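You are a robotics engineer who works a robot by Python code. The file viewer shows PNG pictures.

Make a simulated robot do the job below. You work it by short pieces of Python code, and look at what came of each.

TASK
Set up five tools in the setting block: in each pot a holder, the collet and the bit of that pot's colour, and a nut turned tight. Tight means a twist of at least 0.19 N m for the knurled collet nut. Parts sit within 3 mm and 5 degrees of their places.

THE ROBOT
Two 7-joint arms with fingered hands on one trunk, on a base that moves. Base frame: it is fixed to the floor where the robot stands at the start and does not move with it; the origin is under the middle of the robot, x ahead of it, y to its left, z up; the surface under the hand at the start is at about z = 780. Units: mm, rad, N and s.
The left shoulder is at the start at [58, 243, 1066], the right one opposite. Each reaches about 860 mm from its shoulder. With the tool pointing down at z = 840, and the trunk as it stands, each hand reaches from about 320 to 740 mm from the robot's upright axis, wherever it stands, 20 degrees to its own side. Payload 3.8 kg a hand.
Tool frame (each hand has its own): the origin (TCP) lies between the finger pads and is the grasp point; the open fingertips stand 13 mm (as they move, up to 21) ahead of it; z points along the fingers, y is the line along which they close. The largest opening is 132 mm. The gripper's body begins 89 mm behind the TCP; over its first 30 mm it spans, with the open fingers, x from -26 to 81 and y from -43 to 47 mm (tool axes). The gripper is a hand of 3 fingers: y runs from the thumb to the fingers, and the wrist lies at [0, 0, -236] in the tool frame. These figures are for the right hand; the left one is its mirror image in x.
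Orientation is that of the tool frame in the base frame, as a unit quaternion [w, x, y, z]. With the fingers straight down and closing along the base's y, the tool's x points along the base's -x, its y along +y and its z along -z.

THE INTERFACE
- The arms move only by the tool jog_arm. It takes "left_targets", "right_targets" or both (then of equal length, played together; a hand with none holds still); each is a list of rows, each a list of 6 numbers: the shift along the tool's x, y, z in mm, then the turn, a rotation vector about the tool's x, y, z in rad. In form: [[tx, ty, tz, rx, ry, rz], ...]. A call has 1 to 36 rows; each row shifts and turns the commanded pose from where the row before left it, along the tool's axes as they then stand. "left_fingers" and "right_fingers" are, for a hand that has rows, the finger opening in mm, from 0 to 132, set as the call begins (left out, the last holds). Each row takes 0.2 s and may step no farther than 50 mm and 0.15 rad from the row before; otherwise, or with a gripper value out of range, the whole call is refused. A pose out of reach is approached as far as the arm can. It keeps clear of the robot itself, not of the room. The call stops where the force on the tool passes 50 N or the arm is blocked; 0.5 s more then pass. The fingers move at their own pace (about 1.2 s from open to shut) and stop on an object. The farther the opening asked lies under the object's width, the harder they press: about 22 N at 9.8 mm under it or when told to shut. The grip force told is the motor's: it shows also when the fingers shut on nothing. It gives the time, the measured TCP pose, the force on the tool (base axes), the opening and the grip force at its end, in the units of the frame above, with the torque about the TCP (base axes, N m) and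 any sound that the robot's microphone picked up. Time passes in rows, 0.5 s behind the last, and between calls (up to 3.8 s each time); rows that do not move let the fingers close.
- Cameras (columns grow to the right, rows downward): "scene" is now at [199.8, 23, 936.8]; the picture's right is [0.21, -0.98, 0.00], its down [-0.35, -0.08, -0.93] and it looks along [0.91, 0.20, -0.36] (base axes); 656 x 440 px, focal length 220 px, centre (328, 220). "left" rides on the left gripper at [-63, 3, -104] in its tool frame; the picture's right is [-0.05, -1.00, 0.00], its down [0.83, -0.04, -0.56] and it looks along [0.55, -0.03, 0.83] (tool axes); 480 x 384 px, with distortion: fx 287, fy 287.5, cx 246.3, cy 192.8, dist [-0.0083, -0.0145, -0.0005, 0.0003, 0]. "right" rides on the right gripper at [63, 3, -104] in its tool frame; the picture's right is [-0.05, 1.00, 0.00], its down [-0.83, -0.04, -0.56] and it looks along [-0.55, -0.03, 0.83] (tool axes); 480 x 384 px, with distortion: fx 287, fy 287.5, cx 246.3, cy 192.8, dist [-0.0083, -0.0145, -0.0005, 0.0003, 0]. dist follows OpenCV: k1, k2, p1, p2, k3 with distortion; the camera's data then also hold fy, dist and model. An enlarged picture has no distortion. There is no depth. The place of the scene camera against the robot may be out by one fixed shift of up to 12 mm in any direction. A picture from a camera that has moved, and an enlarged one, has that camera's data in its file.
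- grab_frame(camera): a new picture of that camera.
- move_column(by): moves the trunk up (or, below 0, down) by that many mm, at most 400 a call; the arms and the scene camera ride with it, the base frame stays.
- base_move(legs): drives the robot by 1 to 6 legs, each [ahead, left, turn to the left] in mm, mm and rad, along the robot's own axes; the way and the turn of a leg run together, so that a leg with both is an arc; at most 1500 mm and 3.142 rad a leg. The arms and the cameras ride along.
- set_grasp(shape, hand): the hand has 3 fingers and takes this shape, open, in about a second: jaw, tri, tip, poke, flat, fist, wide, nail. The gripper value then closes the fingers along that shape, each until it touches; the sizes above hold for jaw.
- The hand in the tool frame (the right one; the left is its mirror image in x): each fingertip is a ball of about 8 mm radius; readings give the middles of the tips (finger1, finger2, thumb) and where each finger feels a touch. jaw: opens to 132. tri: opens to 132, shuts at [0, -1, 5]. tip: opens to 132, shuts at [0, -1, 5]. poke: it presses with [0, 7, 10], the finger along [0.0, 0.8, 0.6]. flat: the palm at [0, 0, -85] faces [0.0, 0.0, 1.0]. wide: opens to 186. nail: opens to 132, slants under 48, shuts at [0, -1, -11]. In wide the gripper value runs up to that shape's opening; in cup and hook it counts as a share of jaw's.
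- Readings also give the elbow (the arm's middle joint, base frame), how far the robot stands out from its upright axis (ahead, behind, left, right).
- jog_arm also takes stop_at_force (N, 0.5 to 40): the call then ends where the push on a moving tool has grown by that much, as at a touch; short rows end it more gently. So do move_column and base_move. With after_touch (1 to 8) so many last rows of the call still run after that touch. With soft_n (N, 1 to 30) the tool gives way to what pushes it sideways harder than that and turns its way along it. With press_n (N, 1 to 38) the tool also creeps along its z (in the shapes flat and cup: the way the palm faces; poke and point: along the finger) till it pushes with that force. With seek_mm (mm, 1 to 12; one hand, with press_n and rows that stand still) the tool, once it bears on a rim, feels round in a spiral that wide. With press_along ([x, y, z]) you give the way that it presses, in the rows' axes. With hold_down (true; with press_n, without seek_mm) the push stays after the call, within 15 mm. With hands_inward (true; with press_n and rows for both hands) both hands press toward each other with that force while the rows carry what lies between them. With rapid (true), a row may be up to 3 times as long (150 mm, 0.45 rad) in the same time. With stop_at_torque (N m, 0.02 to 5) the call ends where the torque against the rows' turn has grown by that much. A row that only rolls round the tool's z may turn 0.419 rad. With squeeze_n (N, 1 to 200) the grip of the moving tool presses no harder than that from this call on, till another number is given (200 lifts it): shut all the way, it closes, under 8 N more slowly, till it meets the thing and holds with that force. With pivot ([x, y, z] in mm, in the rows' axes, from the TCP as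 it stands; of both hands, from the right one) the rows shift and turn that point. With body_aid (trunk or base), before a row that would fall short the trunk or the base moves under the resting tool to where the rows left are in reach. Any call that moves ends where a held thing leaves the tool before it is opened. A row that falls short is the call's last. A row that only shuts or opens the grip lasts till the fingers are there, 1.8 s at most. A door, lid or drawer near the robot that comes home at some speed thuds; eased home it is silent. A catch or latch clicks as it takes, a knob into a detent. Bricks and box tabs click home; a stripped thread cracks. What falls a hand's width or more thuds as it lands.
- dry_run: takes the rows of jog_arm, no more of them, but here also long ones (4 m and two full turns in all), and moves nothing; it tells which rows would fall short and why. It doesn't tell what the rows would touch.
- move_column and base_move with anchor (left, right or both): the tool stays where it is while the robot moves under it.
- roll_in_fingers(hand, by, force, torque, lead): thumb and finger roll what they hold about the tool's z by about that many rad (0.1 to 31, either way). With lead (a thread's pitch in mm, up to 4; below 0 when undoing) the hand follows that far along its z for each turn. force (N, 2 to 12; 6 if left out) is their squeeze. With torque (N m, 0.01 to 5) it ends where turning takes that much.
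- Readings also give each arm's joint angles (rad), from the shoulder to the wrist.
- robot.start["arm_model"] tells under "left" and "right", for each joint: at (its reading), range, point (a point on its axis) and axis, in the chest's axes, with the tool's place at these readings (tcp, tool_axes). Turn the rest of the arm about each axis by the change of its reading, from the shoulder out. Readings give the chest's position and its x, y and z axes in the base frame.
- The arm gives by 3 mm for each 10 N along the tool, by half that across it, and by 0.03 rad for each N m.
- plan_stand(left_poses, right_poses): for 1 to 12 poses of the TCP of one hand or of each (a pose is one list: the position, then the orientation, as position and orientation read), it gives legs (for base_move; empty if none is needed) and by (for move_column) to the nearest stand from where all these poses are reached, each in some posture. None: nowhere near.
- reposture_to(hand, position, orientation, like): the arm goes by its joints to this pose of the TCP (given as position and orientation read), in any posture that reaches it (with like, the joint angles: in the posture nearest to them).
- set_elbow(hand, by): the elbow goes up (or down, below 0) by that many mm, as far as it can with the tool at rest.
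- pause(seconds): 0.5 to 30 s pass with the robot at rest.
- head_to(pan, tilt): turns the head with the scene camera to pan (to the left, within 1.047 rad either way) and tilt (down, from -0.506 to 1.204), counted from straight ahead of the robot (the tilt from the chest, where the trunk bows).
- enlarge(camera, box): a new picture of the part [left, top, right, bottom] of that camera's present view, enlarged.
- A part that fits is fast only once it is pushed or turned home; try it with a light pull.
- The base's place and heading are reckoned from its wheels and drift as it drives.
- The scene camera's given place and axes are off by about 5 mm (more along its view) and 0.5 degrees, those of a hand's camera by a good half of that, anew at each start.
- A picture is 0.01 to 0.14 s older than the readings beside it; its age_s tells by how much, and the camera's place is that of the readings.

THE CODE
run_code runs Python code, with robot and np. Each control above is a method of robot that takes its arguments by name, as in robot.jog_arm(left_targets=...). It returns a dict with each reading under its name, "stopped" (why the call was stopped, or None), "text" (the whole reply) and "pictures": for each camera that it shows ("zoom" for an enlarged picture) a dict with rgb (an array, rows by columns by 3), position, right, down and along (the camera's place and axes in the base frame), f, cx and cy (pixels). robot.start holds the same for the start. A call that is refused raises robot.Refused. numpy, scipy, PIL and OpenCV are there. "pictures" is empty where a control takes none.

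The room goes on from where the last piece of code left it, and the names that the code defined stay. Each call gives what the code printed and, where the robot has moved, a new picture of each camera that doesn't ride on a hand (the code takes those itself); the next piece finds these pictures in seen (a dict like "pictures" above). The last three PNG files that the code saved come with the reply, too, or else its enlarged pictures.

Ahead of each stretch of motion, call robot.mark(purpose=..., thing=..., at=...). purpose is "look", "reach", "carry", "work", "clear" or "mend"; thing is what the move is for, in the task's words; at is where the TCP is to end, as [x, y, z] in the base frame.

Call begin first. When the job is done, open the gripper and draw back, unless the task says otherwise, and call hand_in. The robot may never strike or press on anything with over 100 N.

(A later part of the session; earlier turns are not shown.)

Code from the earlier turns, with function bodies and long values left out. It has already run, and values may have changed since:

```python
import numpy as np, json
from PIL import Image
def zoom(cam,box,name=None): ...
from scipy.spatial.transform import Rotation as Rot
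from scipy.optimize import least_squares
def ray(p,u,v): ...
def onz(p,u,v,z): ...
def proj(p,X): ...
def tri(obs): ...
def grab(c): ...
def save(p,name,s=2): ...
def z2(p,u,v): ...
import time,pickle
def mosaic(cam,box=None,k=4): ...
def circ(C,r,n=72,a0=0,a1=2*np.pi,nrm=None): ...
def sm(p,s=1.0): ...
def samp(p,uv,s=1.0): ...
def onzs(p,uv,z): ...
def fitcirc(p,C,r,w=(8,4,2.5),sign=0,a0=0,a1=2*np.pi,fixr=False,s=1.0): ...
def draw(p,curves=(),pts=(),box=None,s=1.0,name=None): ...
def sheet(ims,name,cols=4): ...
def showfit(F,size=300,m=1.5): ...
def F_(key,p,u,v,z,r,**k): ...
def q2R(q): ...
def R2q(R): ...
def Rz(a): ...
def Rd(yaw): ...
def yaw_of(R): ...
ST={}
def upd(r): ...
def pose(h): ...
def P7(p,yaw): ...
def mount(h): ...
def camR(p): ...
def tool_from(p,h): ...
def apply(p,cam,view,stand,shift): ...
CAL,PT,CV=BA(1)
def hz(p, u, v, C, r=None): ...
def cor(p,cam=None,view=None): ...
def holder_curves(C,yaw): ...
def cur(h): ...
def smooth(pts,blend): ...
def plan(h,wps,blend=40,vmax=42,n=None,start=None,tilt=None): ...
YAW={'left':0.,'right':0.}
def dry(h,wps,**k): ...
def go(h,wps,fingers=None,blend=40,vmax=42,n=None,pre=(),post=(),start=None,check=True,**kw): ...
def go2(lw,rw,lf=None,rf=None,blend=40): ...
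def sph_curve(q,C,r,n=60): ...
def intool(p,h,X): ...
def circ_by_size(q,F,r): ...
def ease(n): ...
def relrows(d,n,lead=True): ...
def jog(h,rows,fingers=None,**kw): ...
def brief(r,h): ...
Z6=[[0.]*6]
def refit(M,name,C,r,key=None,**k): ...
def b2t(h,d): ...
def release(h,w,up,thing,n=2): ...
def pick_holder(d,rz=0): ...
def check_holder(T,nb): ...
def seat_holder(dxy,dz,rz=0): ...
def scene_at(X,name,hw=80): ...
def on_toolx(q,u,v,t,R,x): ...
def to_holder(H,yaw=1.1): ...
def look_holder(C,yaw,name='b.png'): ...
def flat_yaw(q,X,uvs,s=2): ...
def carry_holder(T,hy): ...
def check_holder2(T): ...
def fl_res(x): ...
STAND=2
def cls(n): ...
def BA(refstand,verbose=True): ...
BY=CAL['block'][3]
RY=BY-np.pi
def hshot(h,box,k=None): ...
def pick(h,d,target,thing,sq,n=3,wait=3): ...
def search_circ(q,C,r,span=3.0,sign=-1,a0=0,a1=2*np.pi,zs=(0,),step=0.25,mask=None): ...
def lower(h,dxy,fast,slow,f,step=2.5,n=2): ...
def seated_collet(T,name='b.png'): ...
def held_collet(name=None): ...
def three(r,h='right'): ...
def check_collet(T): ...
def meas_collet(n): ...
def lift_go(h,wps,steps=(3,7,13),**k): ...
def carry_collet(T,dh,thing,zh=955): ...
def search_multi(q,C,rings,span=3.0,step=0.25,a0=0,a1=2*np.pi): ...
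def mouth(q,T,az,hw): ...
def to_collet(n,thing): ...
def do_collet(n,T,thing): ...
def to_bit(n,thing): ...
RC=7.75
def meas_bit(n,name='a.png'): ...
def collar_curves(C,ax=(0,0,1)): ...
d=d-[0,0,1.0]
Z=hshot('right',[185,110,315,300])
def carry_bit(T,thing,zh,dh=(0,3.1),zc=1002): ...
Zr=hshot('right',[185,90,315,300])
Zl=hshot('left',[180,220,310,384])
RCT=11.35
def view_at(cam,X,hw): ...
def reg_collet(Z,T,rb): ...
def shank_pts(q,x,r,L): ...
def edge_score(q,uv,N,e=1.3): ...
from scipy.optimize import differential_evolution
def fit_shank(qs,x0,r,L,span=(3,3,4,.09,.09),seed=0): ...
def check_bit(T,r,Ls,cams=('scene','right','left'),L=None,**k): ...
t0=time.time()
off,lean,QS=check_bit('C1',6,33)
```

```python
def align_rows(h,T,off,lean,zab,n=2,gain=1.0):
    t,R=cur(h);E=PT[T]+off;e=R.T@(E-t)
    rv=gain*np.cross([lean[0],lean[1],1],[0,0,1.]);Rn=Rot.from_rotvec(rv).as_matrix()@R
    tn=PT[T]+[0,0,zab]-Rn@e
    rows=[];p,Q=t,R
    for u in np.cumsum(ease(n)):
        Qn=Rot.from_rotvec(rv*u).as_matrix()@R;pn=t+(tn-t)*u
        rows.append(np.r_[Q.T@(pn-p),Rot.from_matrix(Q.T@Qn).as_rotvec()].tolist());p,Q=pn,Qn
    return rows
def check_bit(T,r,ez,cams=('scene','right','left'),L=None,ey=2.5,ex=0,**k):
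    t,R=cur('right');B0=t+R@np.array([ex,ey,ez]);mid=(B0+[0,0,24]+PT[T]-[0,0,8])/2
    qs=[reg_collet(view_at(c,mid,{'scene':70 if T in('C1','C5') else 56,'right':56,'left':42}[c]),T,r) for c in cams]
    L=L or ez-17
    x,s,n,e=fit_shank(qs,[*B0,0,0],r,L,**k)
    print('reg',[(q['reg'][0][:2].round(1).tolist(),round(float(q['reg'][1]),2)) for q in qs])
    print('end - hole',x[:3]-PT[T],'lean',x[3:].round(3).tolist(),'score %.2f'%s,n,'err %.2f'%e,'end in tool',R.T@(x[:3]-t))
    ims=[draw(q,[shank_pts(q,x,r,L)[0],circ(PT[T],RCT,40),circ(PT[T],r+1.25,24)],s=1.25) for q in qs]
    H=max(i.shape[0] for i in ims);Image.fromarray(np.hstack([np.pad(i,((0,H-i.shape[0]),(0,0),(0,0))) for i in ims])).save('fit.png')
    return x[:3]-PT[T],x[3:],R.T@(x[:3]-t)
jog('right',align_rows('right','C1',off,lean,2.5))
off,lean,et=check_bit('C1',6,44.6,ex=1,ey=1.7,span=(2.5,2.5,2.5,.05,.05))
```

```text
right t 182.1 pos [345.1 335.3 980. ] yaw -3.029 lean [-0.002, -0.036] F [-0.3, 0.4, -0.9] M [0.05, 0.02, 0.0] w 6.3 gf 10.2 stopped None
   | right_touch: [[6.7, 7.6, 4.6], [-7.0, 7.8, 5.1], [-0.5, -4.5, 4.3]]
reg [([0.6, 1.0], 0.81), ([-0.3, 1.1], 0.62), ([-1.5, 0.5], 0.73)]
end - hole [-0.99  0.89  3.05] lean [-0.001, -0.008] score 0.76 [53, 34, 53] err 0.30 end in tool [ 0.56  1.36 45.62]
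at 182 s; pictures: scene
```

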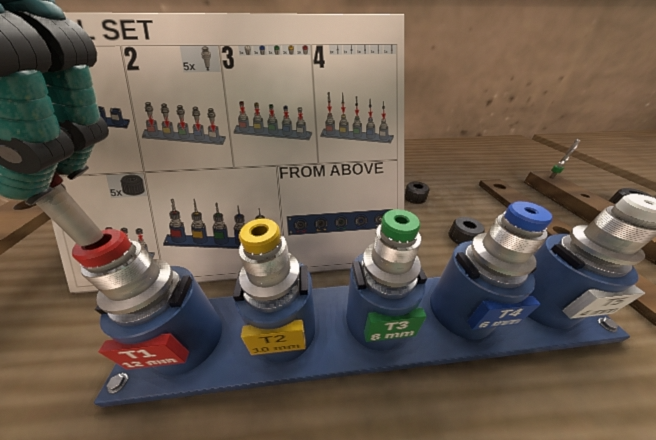

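View /workdir/runs/start0/fit.png

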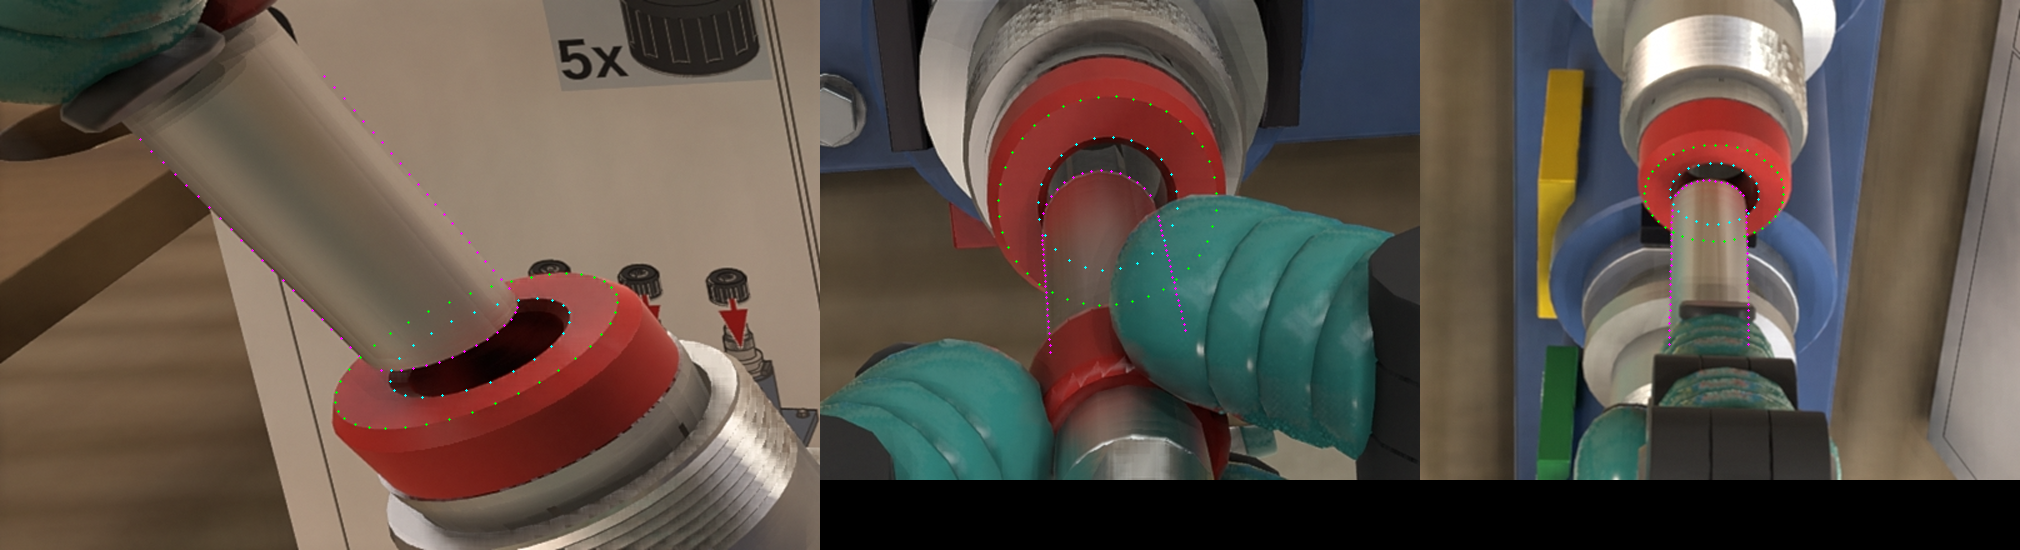

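```python
def insert_bit(off,lean,depth,f=4):
    R=cur('right')[1];v=lambda d:np.r_[R.T@np.array(d,float),0,0,0].tolist()
    rows=[v([-off[0],-off[1],0])]
    z=0;dl=np.array(lean)*depth
    steps=[1.5,2,2,3];rest=off[2]+depth-sum(steps);n=int(np.ceil(rest/5));steps+=[rest/n]*n
    for i,s in enumerate(steps): rows.append(v([*(-dl/n if i>=4 else [0,0]),-s]))
    return jog('right',rows,stop_at_force=f)
r=insert_bit(off,lean,36)
Zs=scene_at(PT['C1']+[0,0,10],'a.png',70);Zl=view_at('left',PT['C1']+[0,0,10],42);save(Zl,'b.png',1.3);Zr=view_at('right',PT['C1']+[0,0,5],60);save(Zr,'c.png',1.3)
```

```text
right t 185.4 pos [344.6 334.  943.6] yaw -3.029 lean [-0.004, -0.034] F [0.5, -0.2, 0.7] M [0.0, -0.01, -0.02] w 6.6 gf 10.1 stopped stopped in row 12 (right hand): the force on the tool changed by as much as was asked; the commanded pose now lies on the row's line, as far along as the tool got
   | right_touch: [[6.5, 7.4, 5.5], [-6.7, 7.0, 5.2], [-0.5, -5.4, 4.0]]
   | stopped in row 12 (right hand): the force on the tool changed by as much as was asked; the commanded pose now lies on the row's line, as far along as the tool got
at 185 s; pictures: scene, a.png, b.png, c.png
```

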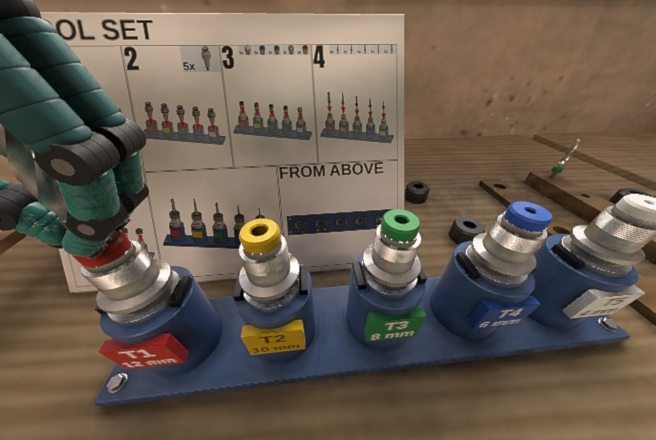

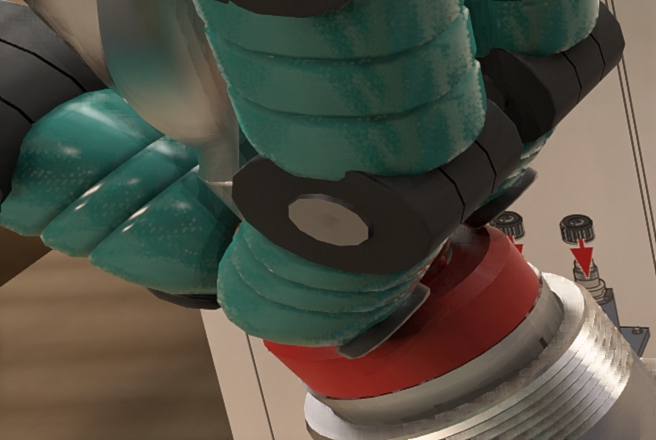

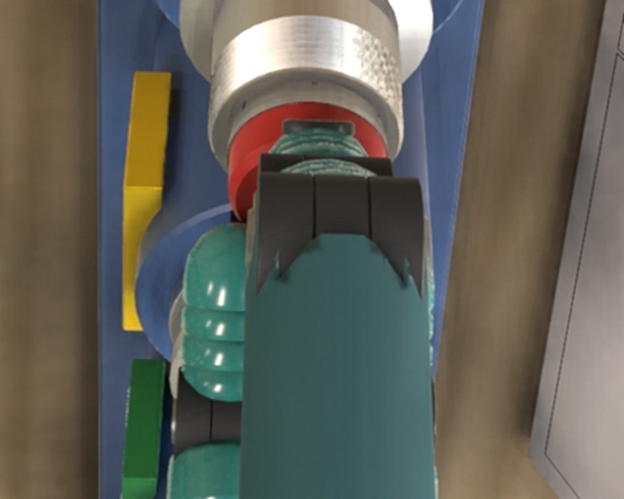

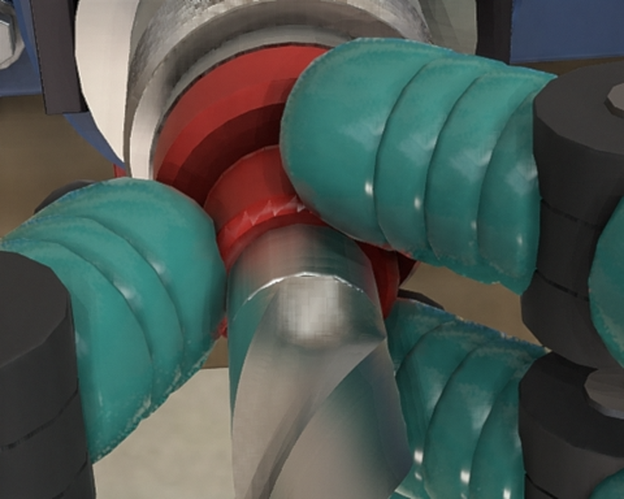

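```python
def release_up(h,w,z,thing,yaw=None):
    p0,_=cur(h);robot.mark(purpose='clear',thing=thing,at=[float(p0[0]),float(p0[1]),float(z)])
    return go(h,[[p0[0],p0[1],z,YAW[h] if yaw is None else yaw]],fingers=w,pre=Z6,vmax=36)
release_up('right',32,1024,'red bit',RY)
Zs=scene_at(PT['C1']+[0,0,10],'c.png',70)
def meas_bit(n,name='a.png'):
    u=proj(cor(dict(grab('right'),stand=STAND),'right'),PT[n]-[0,0,4])[0]
    Z=hshot('right',[int(u[0]-40),int(u[1]-32),int(u[0]+40),int(u[1]+32)]);q=cor(Z);y=YAW['right']+np.pi
    C,s=search_multi(q,PT[n]-[0,0,9.8],[(RC,0,0),(RC,9.0,0)],span=4,a0=y-1.45,a1=y+1.45,step=.2)
    F=fitcirc(q,C,RC,w=(3,2),sign=0,a0=y-1.45,a1=y+1.45,fixr=True);X=F['C']+[0,0,9.8];d=intool(Z,'right',X)
    print('collar top',X,X-PT[n],'score %.2f'%s,'err %.2f'%F['err'],'in tool',d)
    draw(q,collar_curves(X),s=1.3,name=name);return d
def to_bit(n,thing):
    G=PT[n]-Rd(RY)@np.array([0,2.5,0])+[0.3,0,0];p0,_=pose('right')
    robot.mark(purpose='reach',thing=thing,at=[G[0],G[1],833])
    wps=[[400,min(-95,p0[1]-80),1000,RY],[G[0],G[1],950,RY],[G[0],G[1],853,RY]]
    go('right',wps,blend=[60,24],vmax=46,fingers=32)
    return meas_bit(n)
d=to_bit('bY','yellow bit')
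Zs=scene_at(PT['C1']+[0,0,38],'b.png',100)
```

```text
right t 187.7 pos [ 346.3  335.2 1022.6] yaw -3.022 lean [0.002, -0.004] F [-0.1, 0.1, -0.4] M [-0.01, 0.01, 0.0] w 32.7 gf 0.1 stopped None
right t 191.8 pos [ 385.8 -284.4  853.3] yaw -3.029 lean [-0.0, 0.002] F [-0.1, 1.2, 0.1] M [-0.03, 0.01, -0.01] w 32.7 gf 0.1 stopped None
collar top [ 386.63 -286.05  833.5 ] [0.1  1.38 0.  ] score 0.91 err 0.49 in tool [ 1.69  3.38 19.77]
at 192 s; pictures: scene, c.png, a.png, b.png
```

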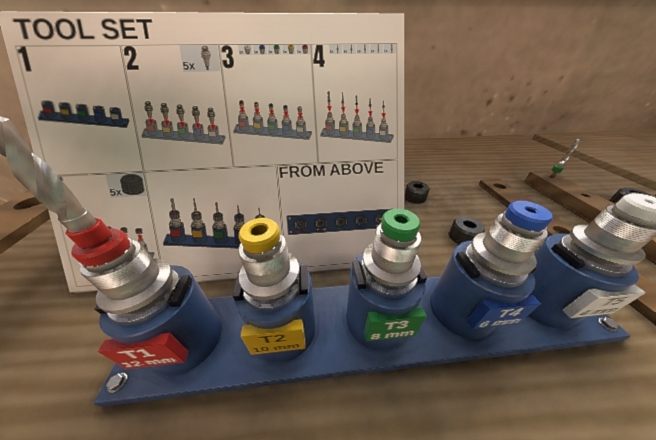

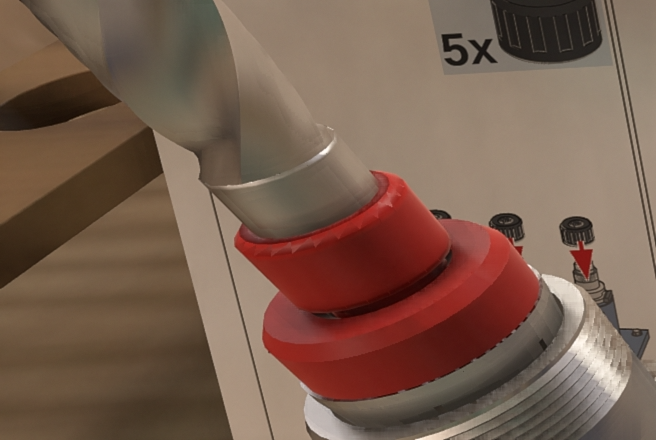

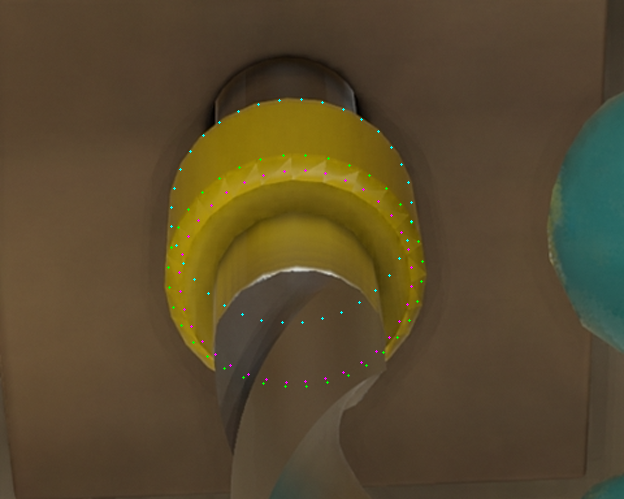

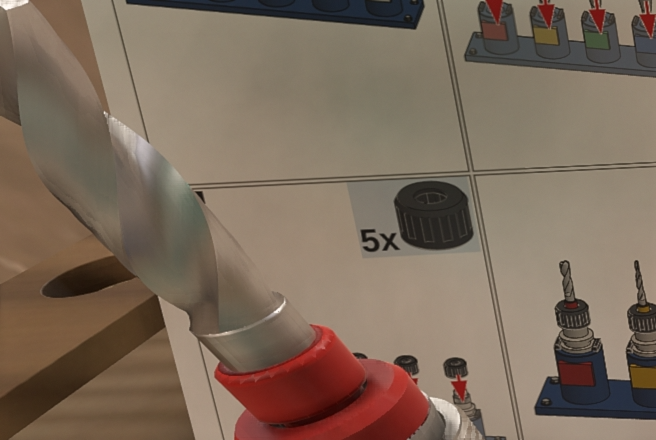

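```python
r=pick('right',d,[0.3,3.3,-0.2],'yellow bit',10,wait=6)
assert three(r)
r=carry_bit('C2','yellow bit',983)
assert r['stopped'] is None
off,lean,et=check_bit('C2',5,45)
Image.open('fit.png').save('a.png')
```

```text
right t 192.7 pos [ 387.9 -285.4  832.2] yaw -3.031 lean [-0.0, 0.002] F [0.2, 0.1, -0.3] M [-0.01, 0.0, -0.03] w 32.7 gf 0.0 stopped None
right t 195.3 pos [ 387.8 -285.5  832.3] yaw -3.029 lean [0.002, 0.002] F [0.2, -1.4, -0.2] M [-0.01, 0.0, -0.02] w 6.0 gf 10.0 stopped None
   | right_touch: [[6.3, 6.1, 4.6], [-6.3, 7.0, 5.6], [0.5, -5.5, 3.7]]
[[12.3, 9.6, 5.7], [-12.0, 10.3, 5.5], [0.5, -12.1, 3.3]]
right t 200.2 pos [355.3 240.6 983.8] yaw -3.021 lean [-0.002, -0.002] F [0.3, -0.5, -0.8] M [0.02, 0.0, 0.0] w 6.0 gf 9.7 stopped None
   | right_touch: [[7.5, 6.3, 4.4], [-7.3, 7.5, 5.2], [0.2, -5.0, 4.1]]
reg [([0.8, -0.3], 0.81), ([-0.5, 0.2], 0.64), ([3.8, -3.5], 0.68)]
end - hole [-1.16  2.34  5.75] lean [-0.018, 0.014] score 0.69 [48, 42, 27] err 0.41 end in tool [ 0.86  1.66 46.54]
at 200 s; pictures: scene
```

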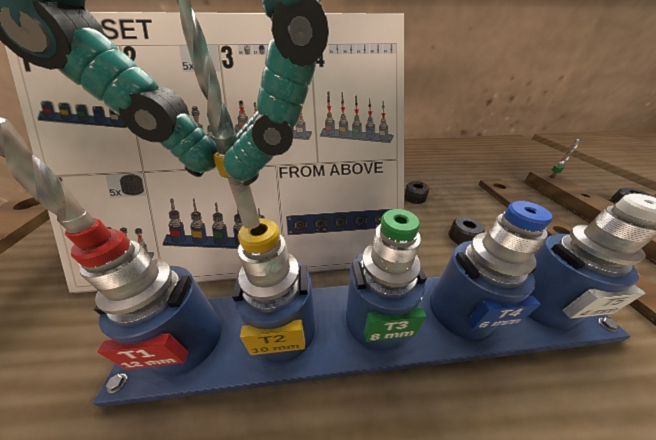

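View /workdir/runs/start0/fit.png

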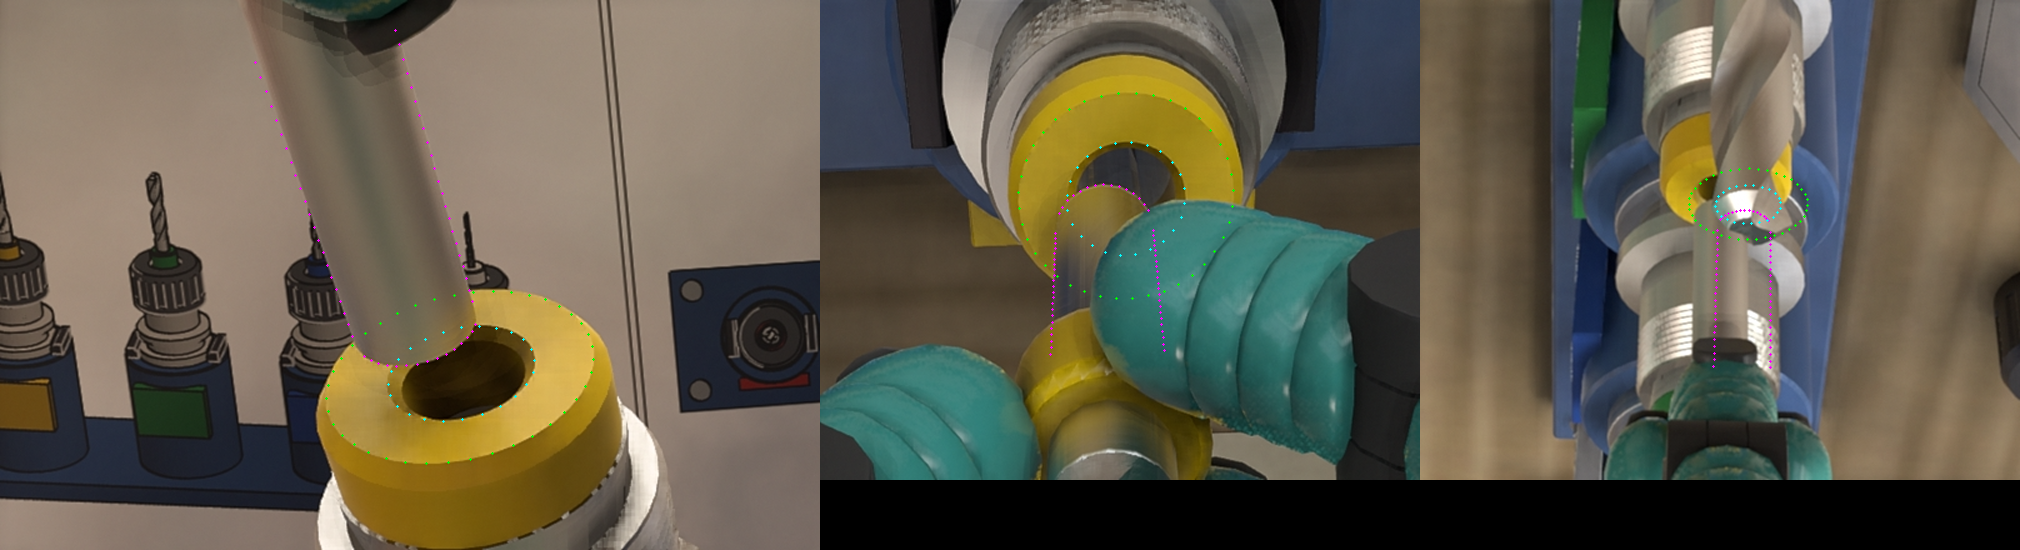

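```python
REG0={'left':np.array([-1.6,0.5,0]),'scene':np.array([0.7,0.3,0]),'right':np.zeros(3)}
def reg_collet(Z,T,rb):
    q=cor(Z);C=PT[T];cam=Z['cam']
    if cam=='left':
        y=np.pi/2+BY
        C1,s=search_multi(q,C+REG0[cam],[(RCT,0,0),(12.45,-1.6,0),(12.45,-9.5,0),(15.9,-15,0)],span=1.6,step=.2,a0=y-1.75,a1=y+1.75);q['position']=q['position']-C1+C;q['reg']=(C1-C,s,0);return q
    C1,s=search_multi(q,C+REG0[cam],[(RCT,0,0),(rb+1.25,0,0)],span=3.5,step=.25)
    F=fitcirc(q,C1,RCT,w=(2.5,1.5),sign=0,fixr=True)
    q['position']=q['position']-F['C']+C;q['reg']=(F['C']-C,s,F['err']);return q
off,lean,et=check_bit('C2',5,46)
```

```text
reg [([0.8, -0.3], 0.82), ([-0.5, 0.2], 0.66), ([-1.0, -0.7], 0.7)]
end - hole [-1.18  2.33  5.73] lean [-0.009, 0.017] score 0.75 [48, 38, 44] err 0.35 end in tool [ 0.83  1.67 46.56]
at 200 s; pictures: none, as the robot has not moved
```

View /workdir/runs/start0/fit.png

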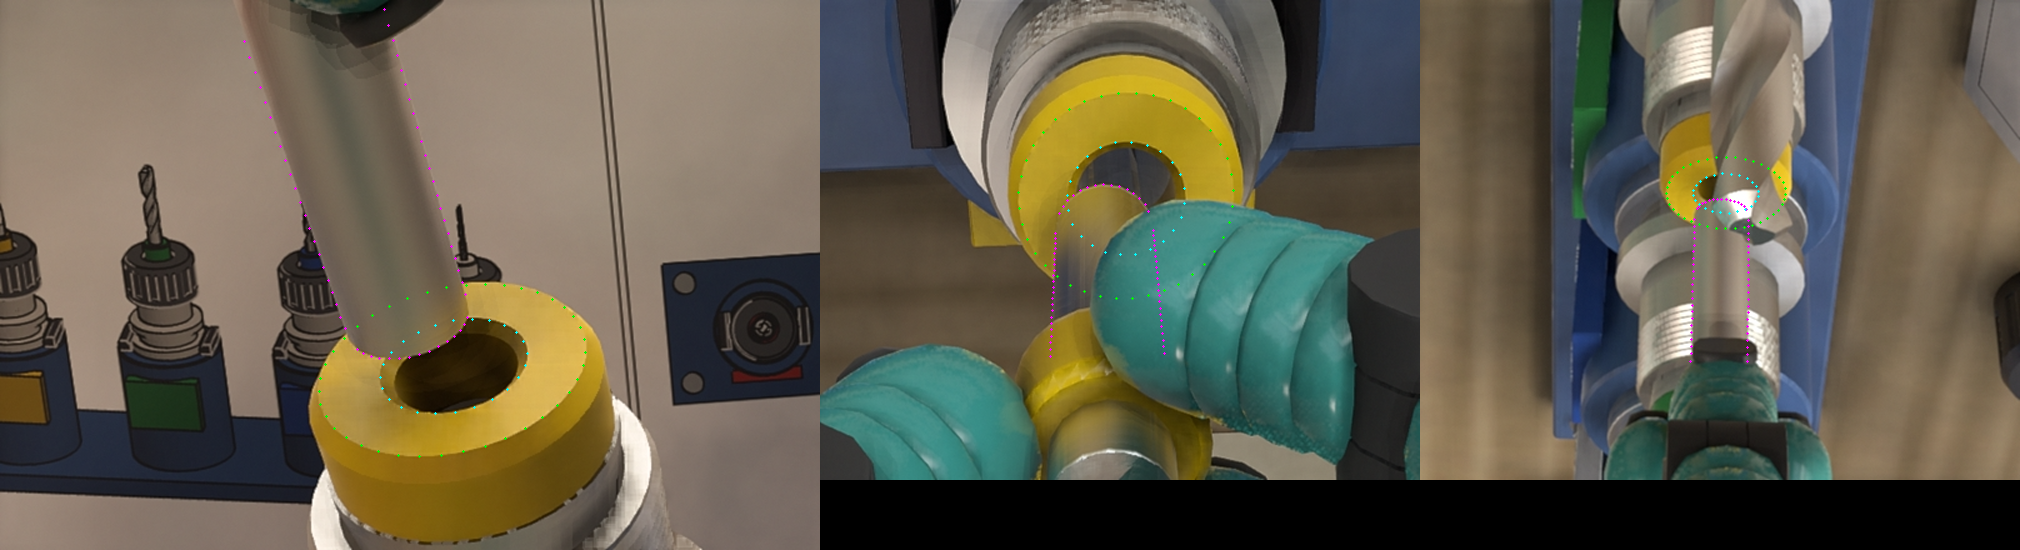

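```python
def finish_bit(T,r_,off,lean,et,lim=1.6):
    jog('right',align_rows('right',T,off,lean,2.5))
    off,lean,et=check_bit(T,r_,et[2],ex=et[0],ey=et[1],span=(2.5,2.5,2.5,.04,.04))
    if np.hypot(*off[:2])>lim or abs(lean).max()>.03: print('not inserted');return off,lean,et
    r=insert_bit(off,lean,36.5)
    scene_at(PT[T]+[0,0,10],'b.png',60);Image.open('fit.png').save('c.png');return off,lean,et
off,lean,et=finish_bit('C2',5,off,lean,et)
```

```text
right t 200.8 pos [357.1 238.6 979.9] yaw -3.020 lean [-0.011, 0.015] F [0.3, 0.1, 0.1] M [0.02, -0.01, 0.01] w 6.0 gf 10.1 stopped None
   | right_touch: [[7.1, 5.9, 4.7], [-7.3, 6.6, 5.3], [-0.1, -5.1, 4.1]]
reg [([0.8, -0.3], 0.81), ([-0.3, -0.4], 0.66), ([-1.0, -0.1], 0.73)]
end - hole [0.19 0.04 3.42] lean [-0.002, -0.008] score 0.77 [53, 36, 46] err 0.45 end in tool [ 0.9   1.92 45.22]
right t 204.0 pos [357.7 240.3 943.2] yaw -3.020 lean [-0.011, 0.015] F [-0.3, -0.3, 1.2] M [0.01, 0.01, 0.03] w 6.2 gf 10.2 stopped stopped in row 12 (right hand): the force on the tool changed by as much as was asked; the commanded pose now lies on the row's line, as far along as the tool got
   | right_touch: [[6.9, 6.2, 5.1], [-6.7, 5.7, 4.7], [-0.5, -4.9, 3.7]]
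   | stopped in row 12 (right hand): the force on the tool changed by as much as was asked; the commanded pose now lies on the row's line, as far along as the tool got
at 204 s; pictures: scene, b.png
```

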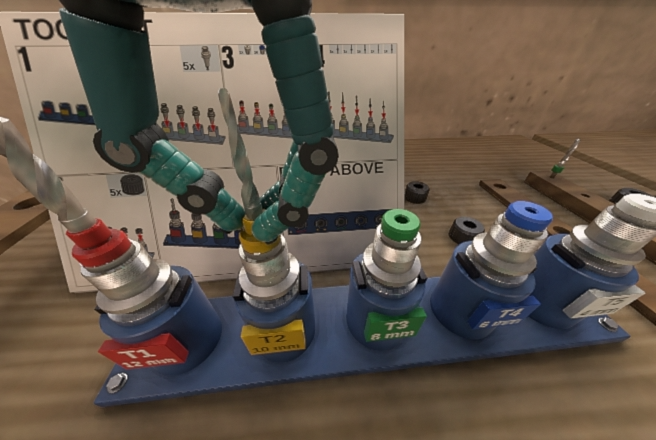

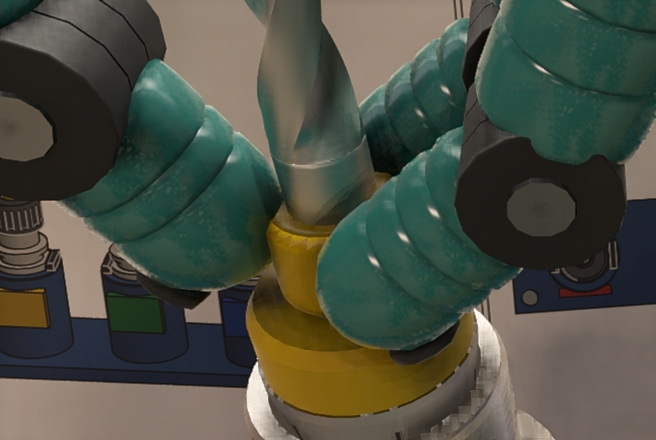

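```python
def do_bit(n,T,r_,thing):
    d=to_bit(n,thing)
    if np.hypot(d[0],d[1]-2.5)>4: raise RuntimeError('far off')
    r=pick('right',d,[0.3,3.0,-0.2],thing,10,wait=6)
    if not three(r): raise RuntimeError('grip')
    r=carry_bit(T,thing,983,dh=(0.5,2.2))
    if r['stopped'] is not None: raise RuntimeError('stopped')
    return check_bit(T,r_,45.5)
release_up('right',32,1032,'yellow bit',RY)
Zs=scene_at(PT['C2']+[0,0,10],'c.png',56)
off,lean,et=do_bit('bG','C3',4,'green bit')
```

```text
right t 206.4 pos [ 358.1  238.6 1032.4] yaw -3.029 lean [0.002, 0.008] F [-0.3, 0.1, 0.7] M [0.0, -0.01, -0.02] w 32.3 gf 0.1 stopped None
right t 210.5 pos [ 659.8 -254.7  853.8] yaw -3.023 lean [0.002, -0.006] F [-0.3, 0.4, -0.4] M [0.0, -0.02, 0.0] w 32.3 gf 0.0 stopped None
collar top [ 658.63 -255.68  833.5 ] [1.66 1.05 0.  ] score 0.76 err 0.34 in tool [ 0.6   1.86 19.26]
right t 211.6 pos [ 660.3 -253.5  835. ] yaw -3.023 lean [0.002, -0.006] F [-0.8, -0.2, -0.1] M [0.05, 0.0, 0.03] w 32.3 gf 0.1 stopped None
right t 213.7 pos [ 660.3 -253.5  835.1] yaw -3.023 lean [0.002, -0.006] F [0.2, 0.2, 0.8] M [-0.03, -0.03, 0.0] w 6.0 gf 7.1 stopped None
   | right_touch: [[5.5, 5.1, 6.4], [-7.8, 6.5, 5.8], [-0.6, -6.8, 6.5]]
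[[11.9, 5.6, 4.2], [-12.0, 12.6, 6.0], [-0.2, -13.5, 4.0]]
right t 215.7 pos [ 656.1 -250.6  939.6] yaw -3.022 lean [0.004, -0.004] F [0.5, 0.2, 0.1] M [0.03, 0.04, 0.0] w 1.2 gf 7.6 stopped stopped in row 8 (right hand): the held thing left the tool; the commanded pose is now the measured one
   | stopped in row 8 (right hand): the held thing left the tool; the commanded pose is now the measured one
Traceback (most recent call last):
  File "code83", line 12, in <module>
    off,lean,et=do_bit('bG','C3',4,'green bit')
                ~~~~~~^^^^^^^^^^^^^^^^^^^^^^^^^
  File "code83", line 8, in do_bit
    if r['stopped'] is not None: raise RuntimeError('stopped')
                                 ^^^^^^^^^^^^^^^^^^^^^^^^^^^^^
RuntimeError: stopped
at 216 s; pictures: scene, c.png, a.png
```

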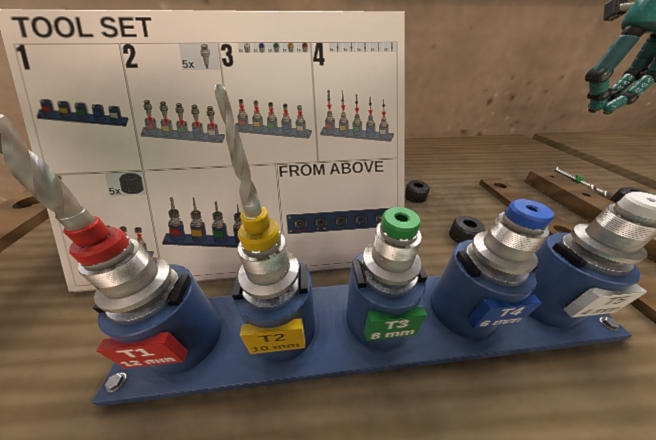

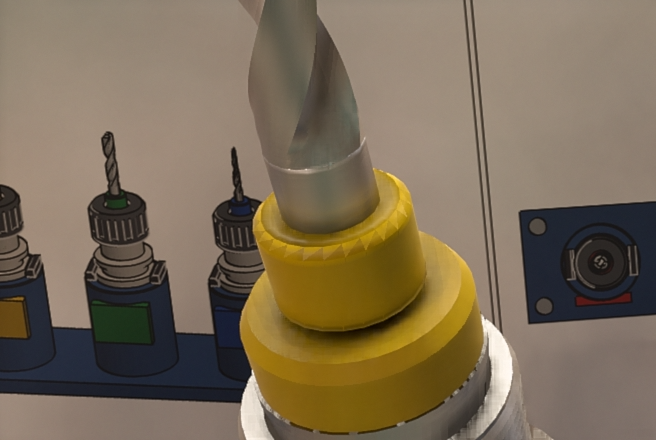

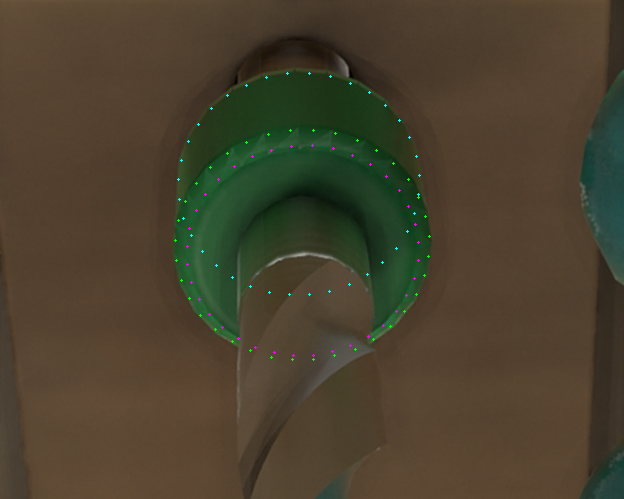

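View /workdir/runs/start0/fit.png

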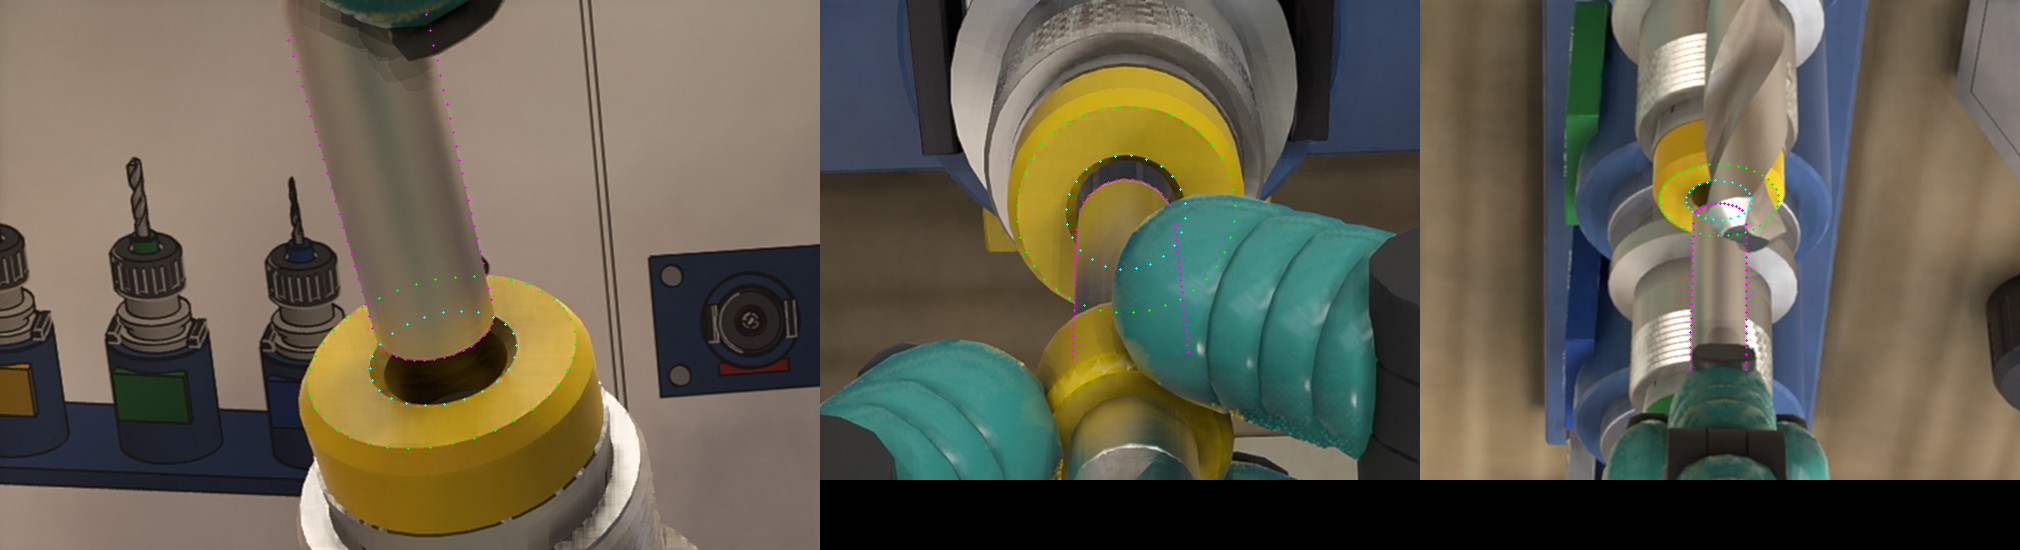

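```python
YAW['right']=RY
print(ST['text'][-400:])
Zs=zoom('scene',[520,130,656,221],'a.png');Zs.update(cam='scene',stand=2)
Rr=grab('right');save(Rr,'b.png')
```

```text
3, -1.571]
trunk travel left (down, up): [-472.0, 10.0]
robot x, y, heading: [36.3, 148.3, 0.301]
stands out: [554.0, 280.0, 577.0, 618.0]
chest position: [33.1, 148.2, 1176.0]
chest axes: [[0.9404, 0.293, -0.1726], [-0.2974, 0.9548, 0.0006], [0.165, 0.0508, 0.985]]
head pan, tilt: [-0.3, 0.682]
stopped in row 8 (right hand): the held thing left the tool; the commanded pose is now the measured one
at 216 s; pictures: a.png, b.png
```

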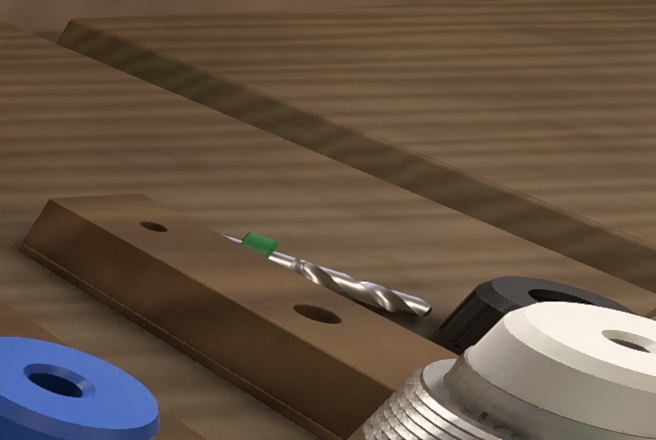

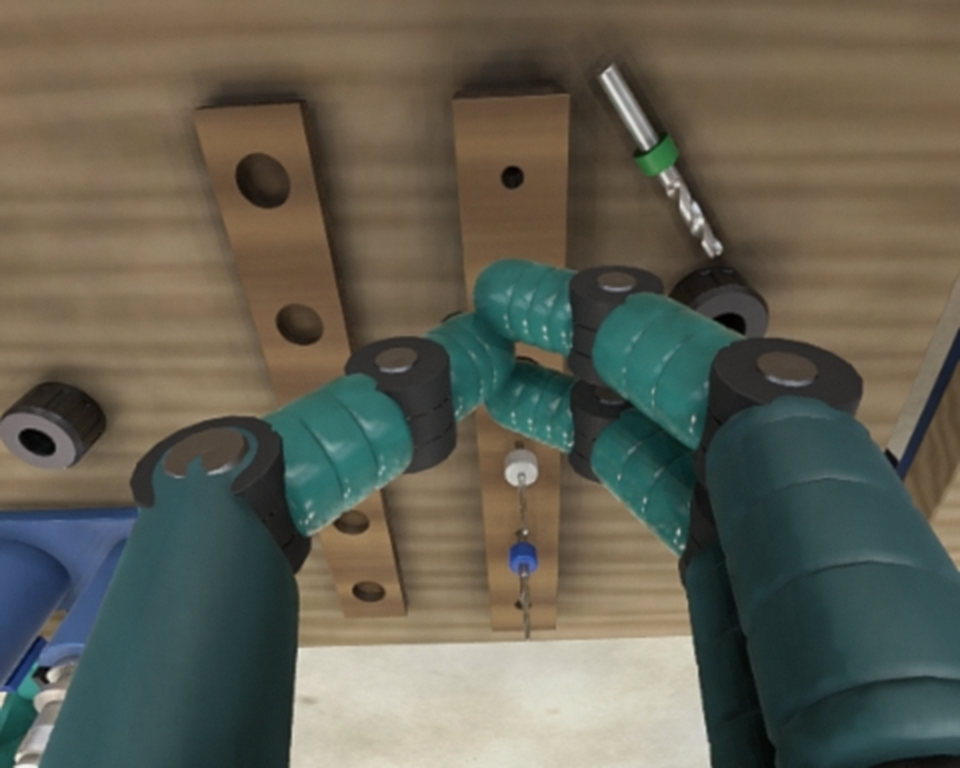

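```python
Zg=hshot('right',[265,20,405,170]);qg=cor(Zg);save(Zg,'a.png',2)
Zs=zoom('scene',[550,160,630,214],'b.png');Zs.update(cam='scene',stand=2);qs=cor(Zs)
print({k:Zg[k] for k in('f','cx','cy')},Zg['rgb'].shape)
```

```text
{'f': 726.8, 'cx': 13.0, 'cy': 441.6} (384, 480, 3)
at 216 s; pictures: a.png, b.png
```

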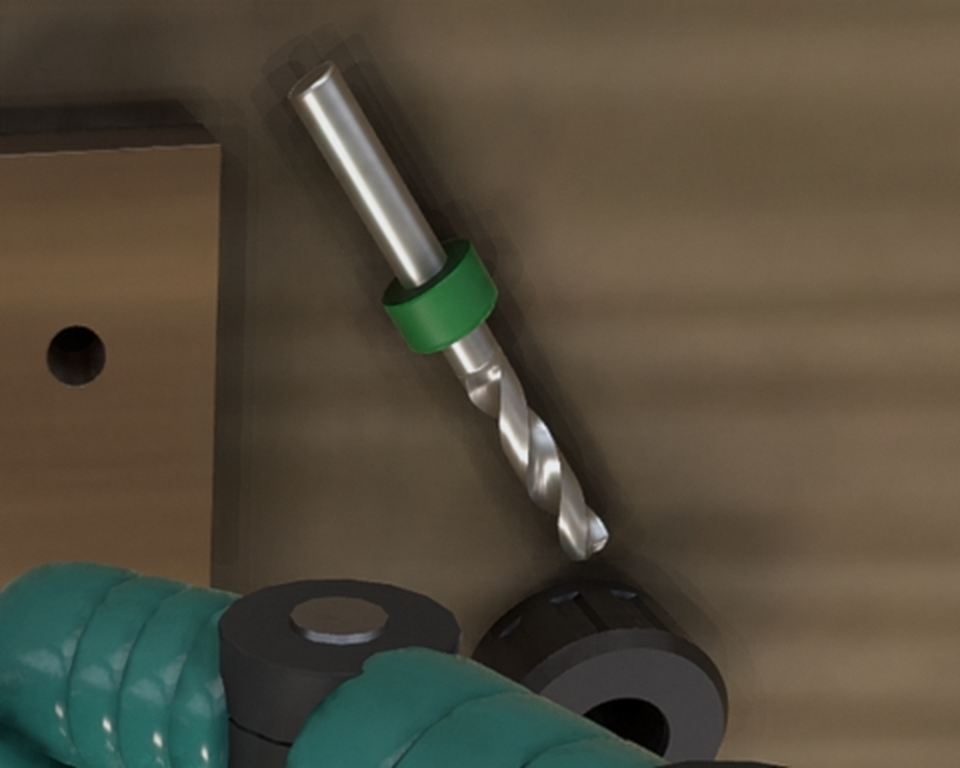

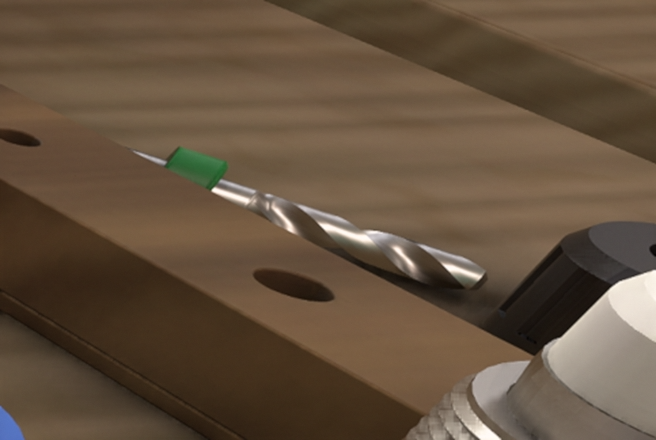

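```python
tip,e=tri([(qg,592/2,553/2),(qs,483,281)]);print('tip',tip,e)
fl,e=tri([(qg,478/2,370/2),(qs,258,202)]);print('flute start',fl,e)
for z in(786,789.9):
    print(z,'end',onz(qg,311/2,80/2,z),'collar',onz(qg,440/2,296/2,z),'tip',onz(qg,592/2,553/2,z))
print('rack edge',onz(qg,220/2,144/2,810),onz(qg,210/2,585/2,810),'hole',onz(qg,76/2,356/2,810),tri([(qg,76/2,356/2),(qs,14,137)]))
print('nut',onz(qg,625/2,735/2,810.3))
def rod_curves(E,T):
    E,T=np.array(E),np.array(T);a=(T-E)/np.linalg.norm(T-E)
    return [np.vstack([circ(E+a*s,r_,24,nrm=a) for s,r_ in((0,4),(35.5,7.75),(45.5,7.75),(54,4),(95,4))])]
def f(x):
    a=np.array([np.cos(x[3])*np.cos(x[4]),np.sin(x[3])*np.cos(x[4]),np.sin(x[4])]);C=np.array([x[0],x[1],x[2]])
    return np.r_[proj(qg,C-40.5*a)[0]-[311/2,80/2],proj(qg,C)[0]-[440/2,296/2],proj(qg,C+56*a)[0]-[590/2,550/2],.5*(proj(qs,C+56*a)[0]-[481,280]),.5*(proj(qs,C+13.5*a)[0]-[258,202]),(x[2]-790)*2]
so=least_squares(f,[670,-316,790,-2.6,0]);print(so.x,so.fun);x=so.x
BA_=np.array([np.cos(x[3])*np.cos(x[4]),np.sin(x[3])*np.cos(x[4]),np.sin(x[4])]);BC=x[:3]
sheet([draw(qg,rod_curves(BC-40.5*BA_,BC+57*BA_),s=1.6),draw(qs,rod_curves(BC-40.5*BA_,BC+57*BA_),s=1.4)],'a.png')
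```

```text
tip [ 624.95 -355.84  788.36] [0.11, 0.11]
flute start [ 656.22 -326.25  792.  ] [0.38, 0.38]
786 end [ 696.74 -291.25  786.  ] collar [ 666.63 -318.59  786.  ] tip [ 624.04 -356.96  786.  ]
789.9 end [ 697.01 -290.54  789.9 ] collar [ 667.35 -317.47  789.9 ] tip [ 625.4  -355.26  789.9 ]
rack edge [ 689.4  -275.19  810.  ] [ 622.41 -283.11  810.  ] hole [ 658.41 -257.02  810.  ] (array([ 658.37, -256.88,  809.  ]), [0.27, 0.27])
nut [ 599.14 -362.11  810.3 ]
[ 667.03 -317.66  790.85   -2.4    -0.03] [ 1.    0.61  1.05  1.66  0.34  0.18 -0.05 -1.38 -3.88  1.93  1.7 ]
at 216 s; pictures: a.png
```

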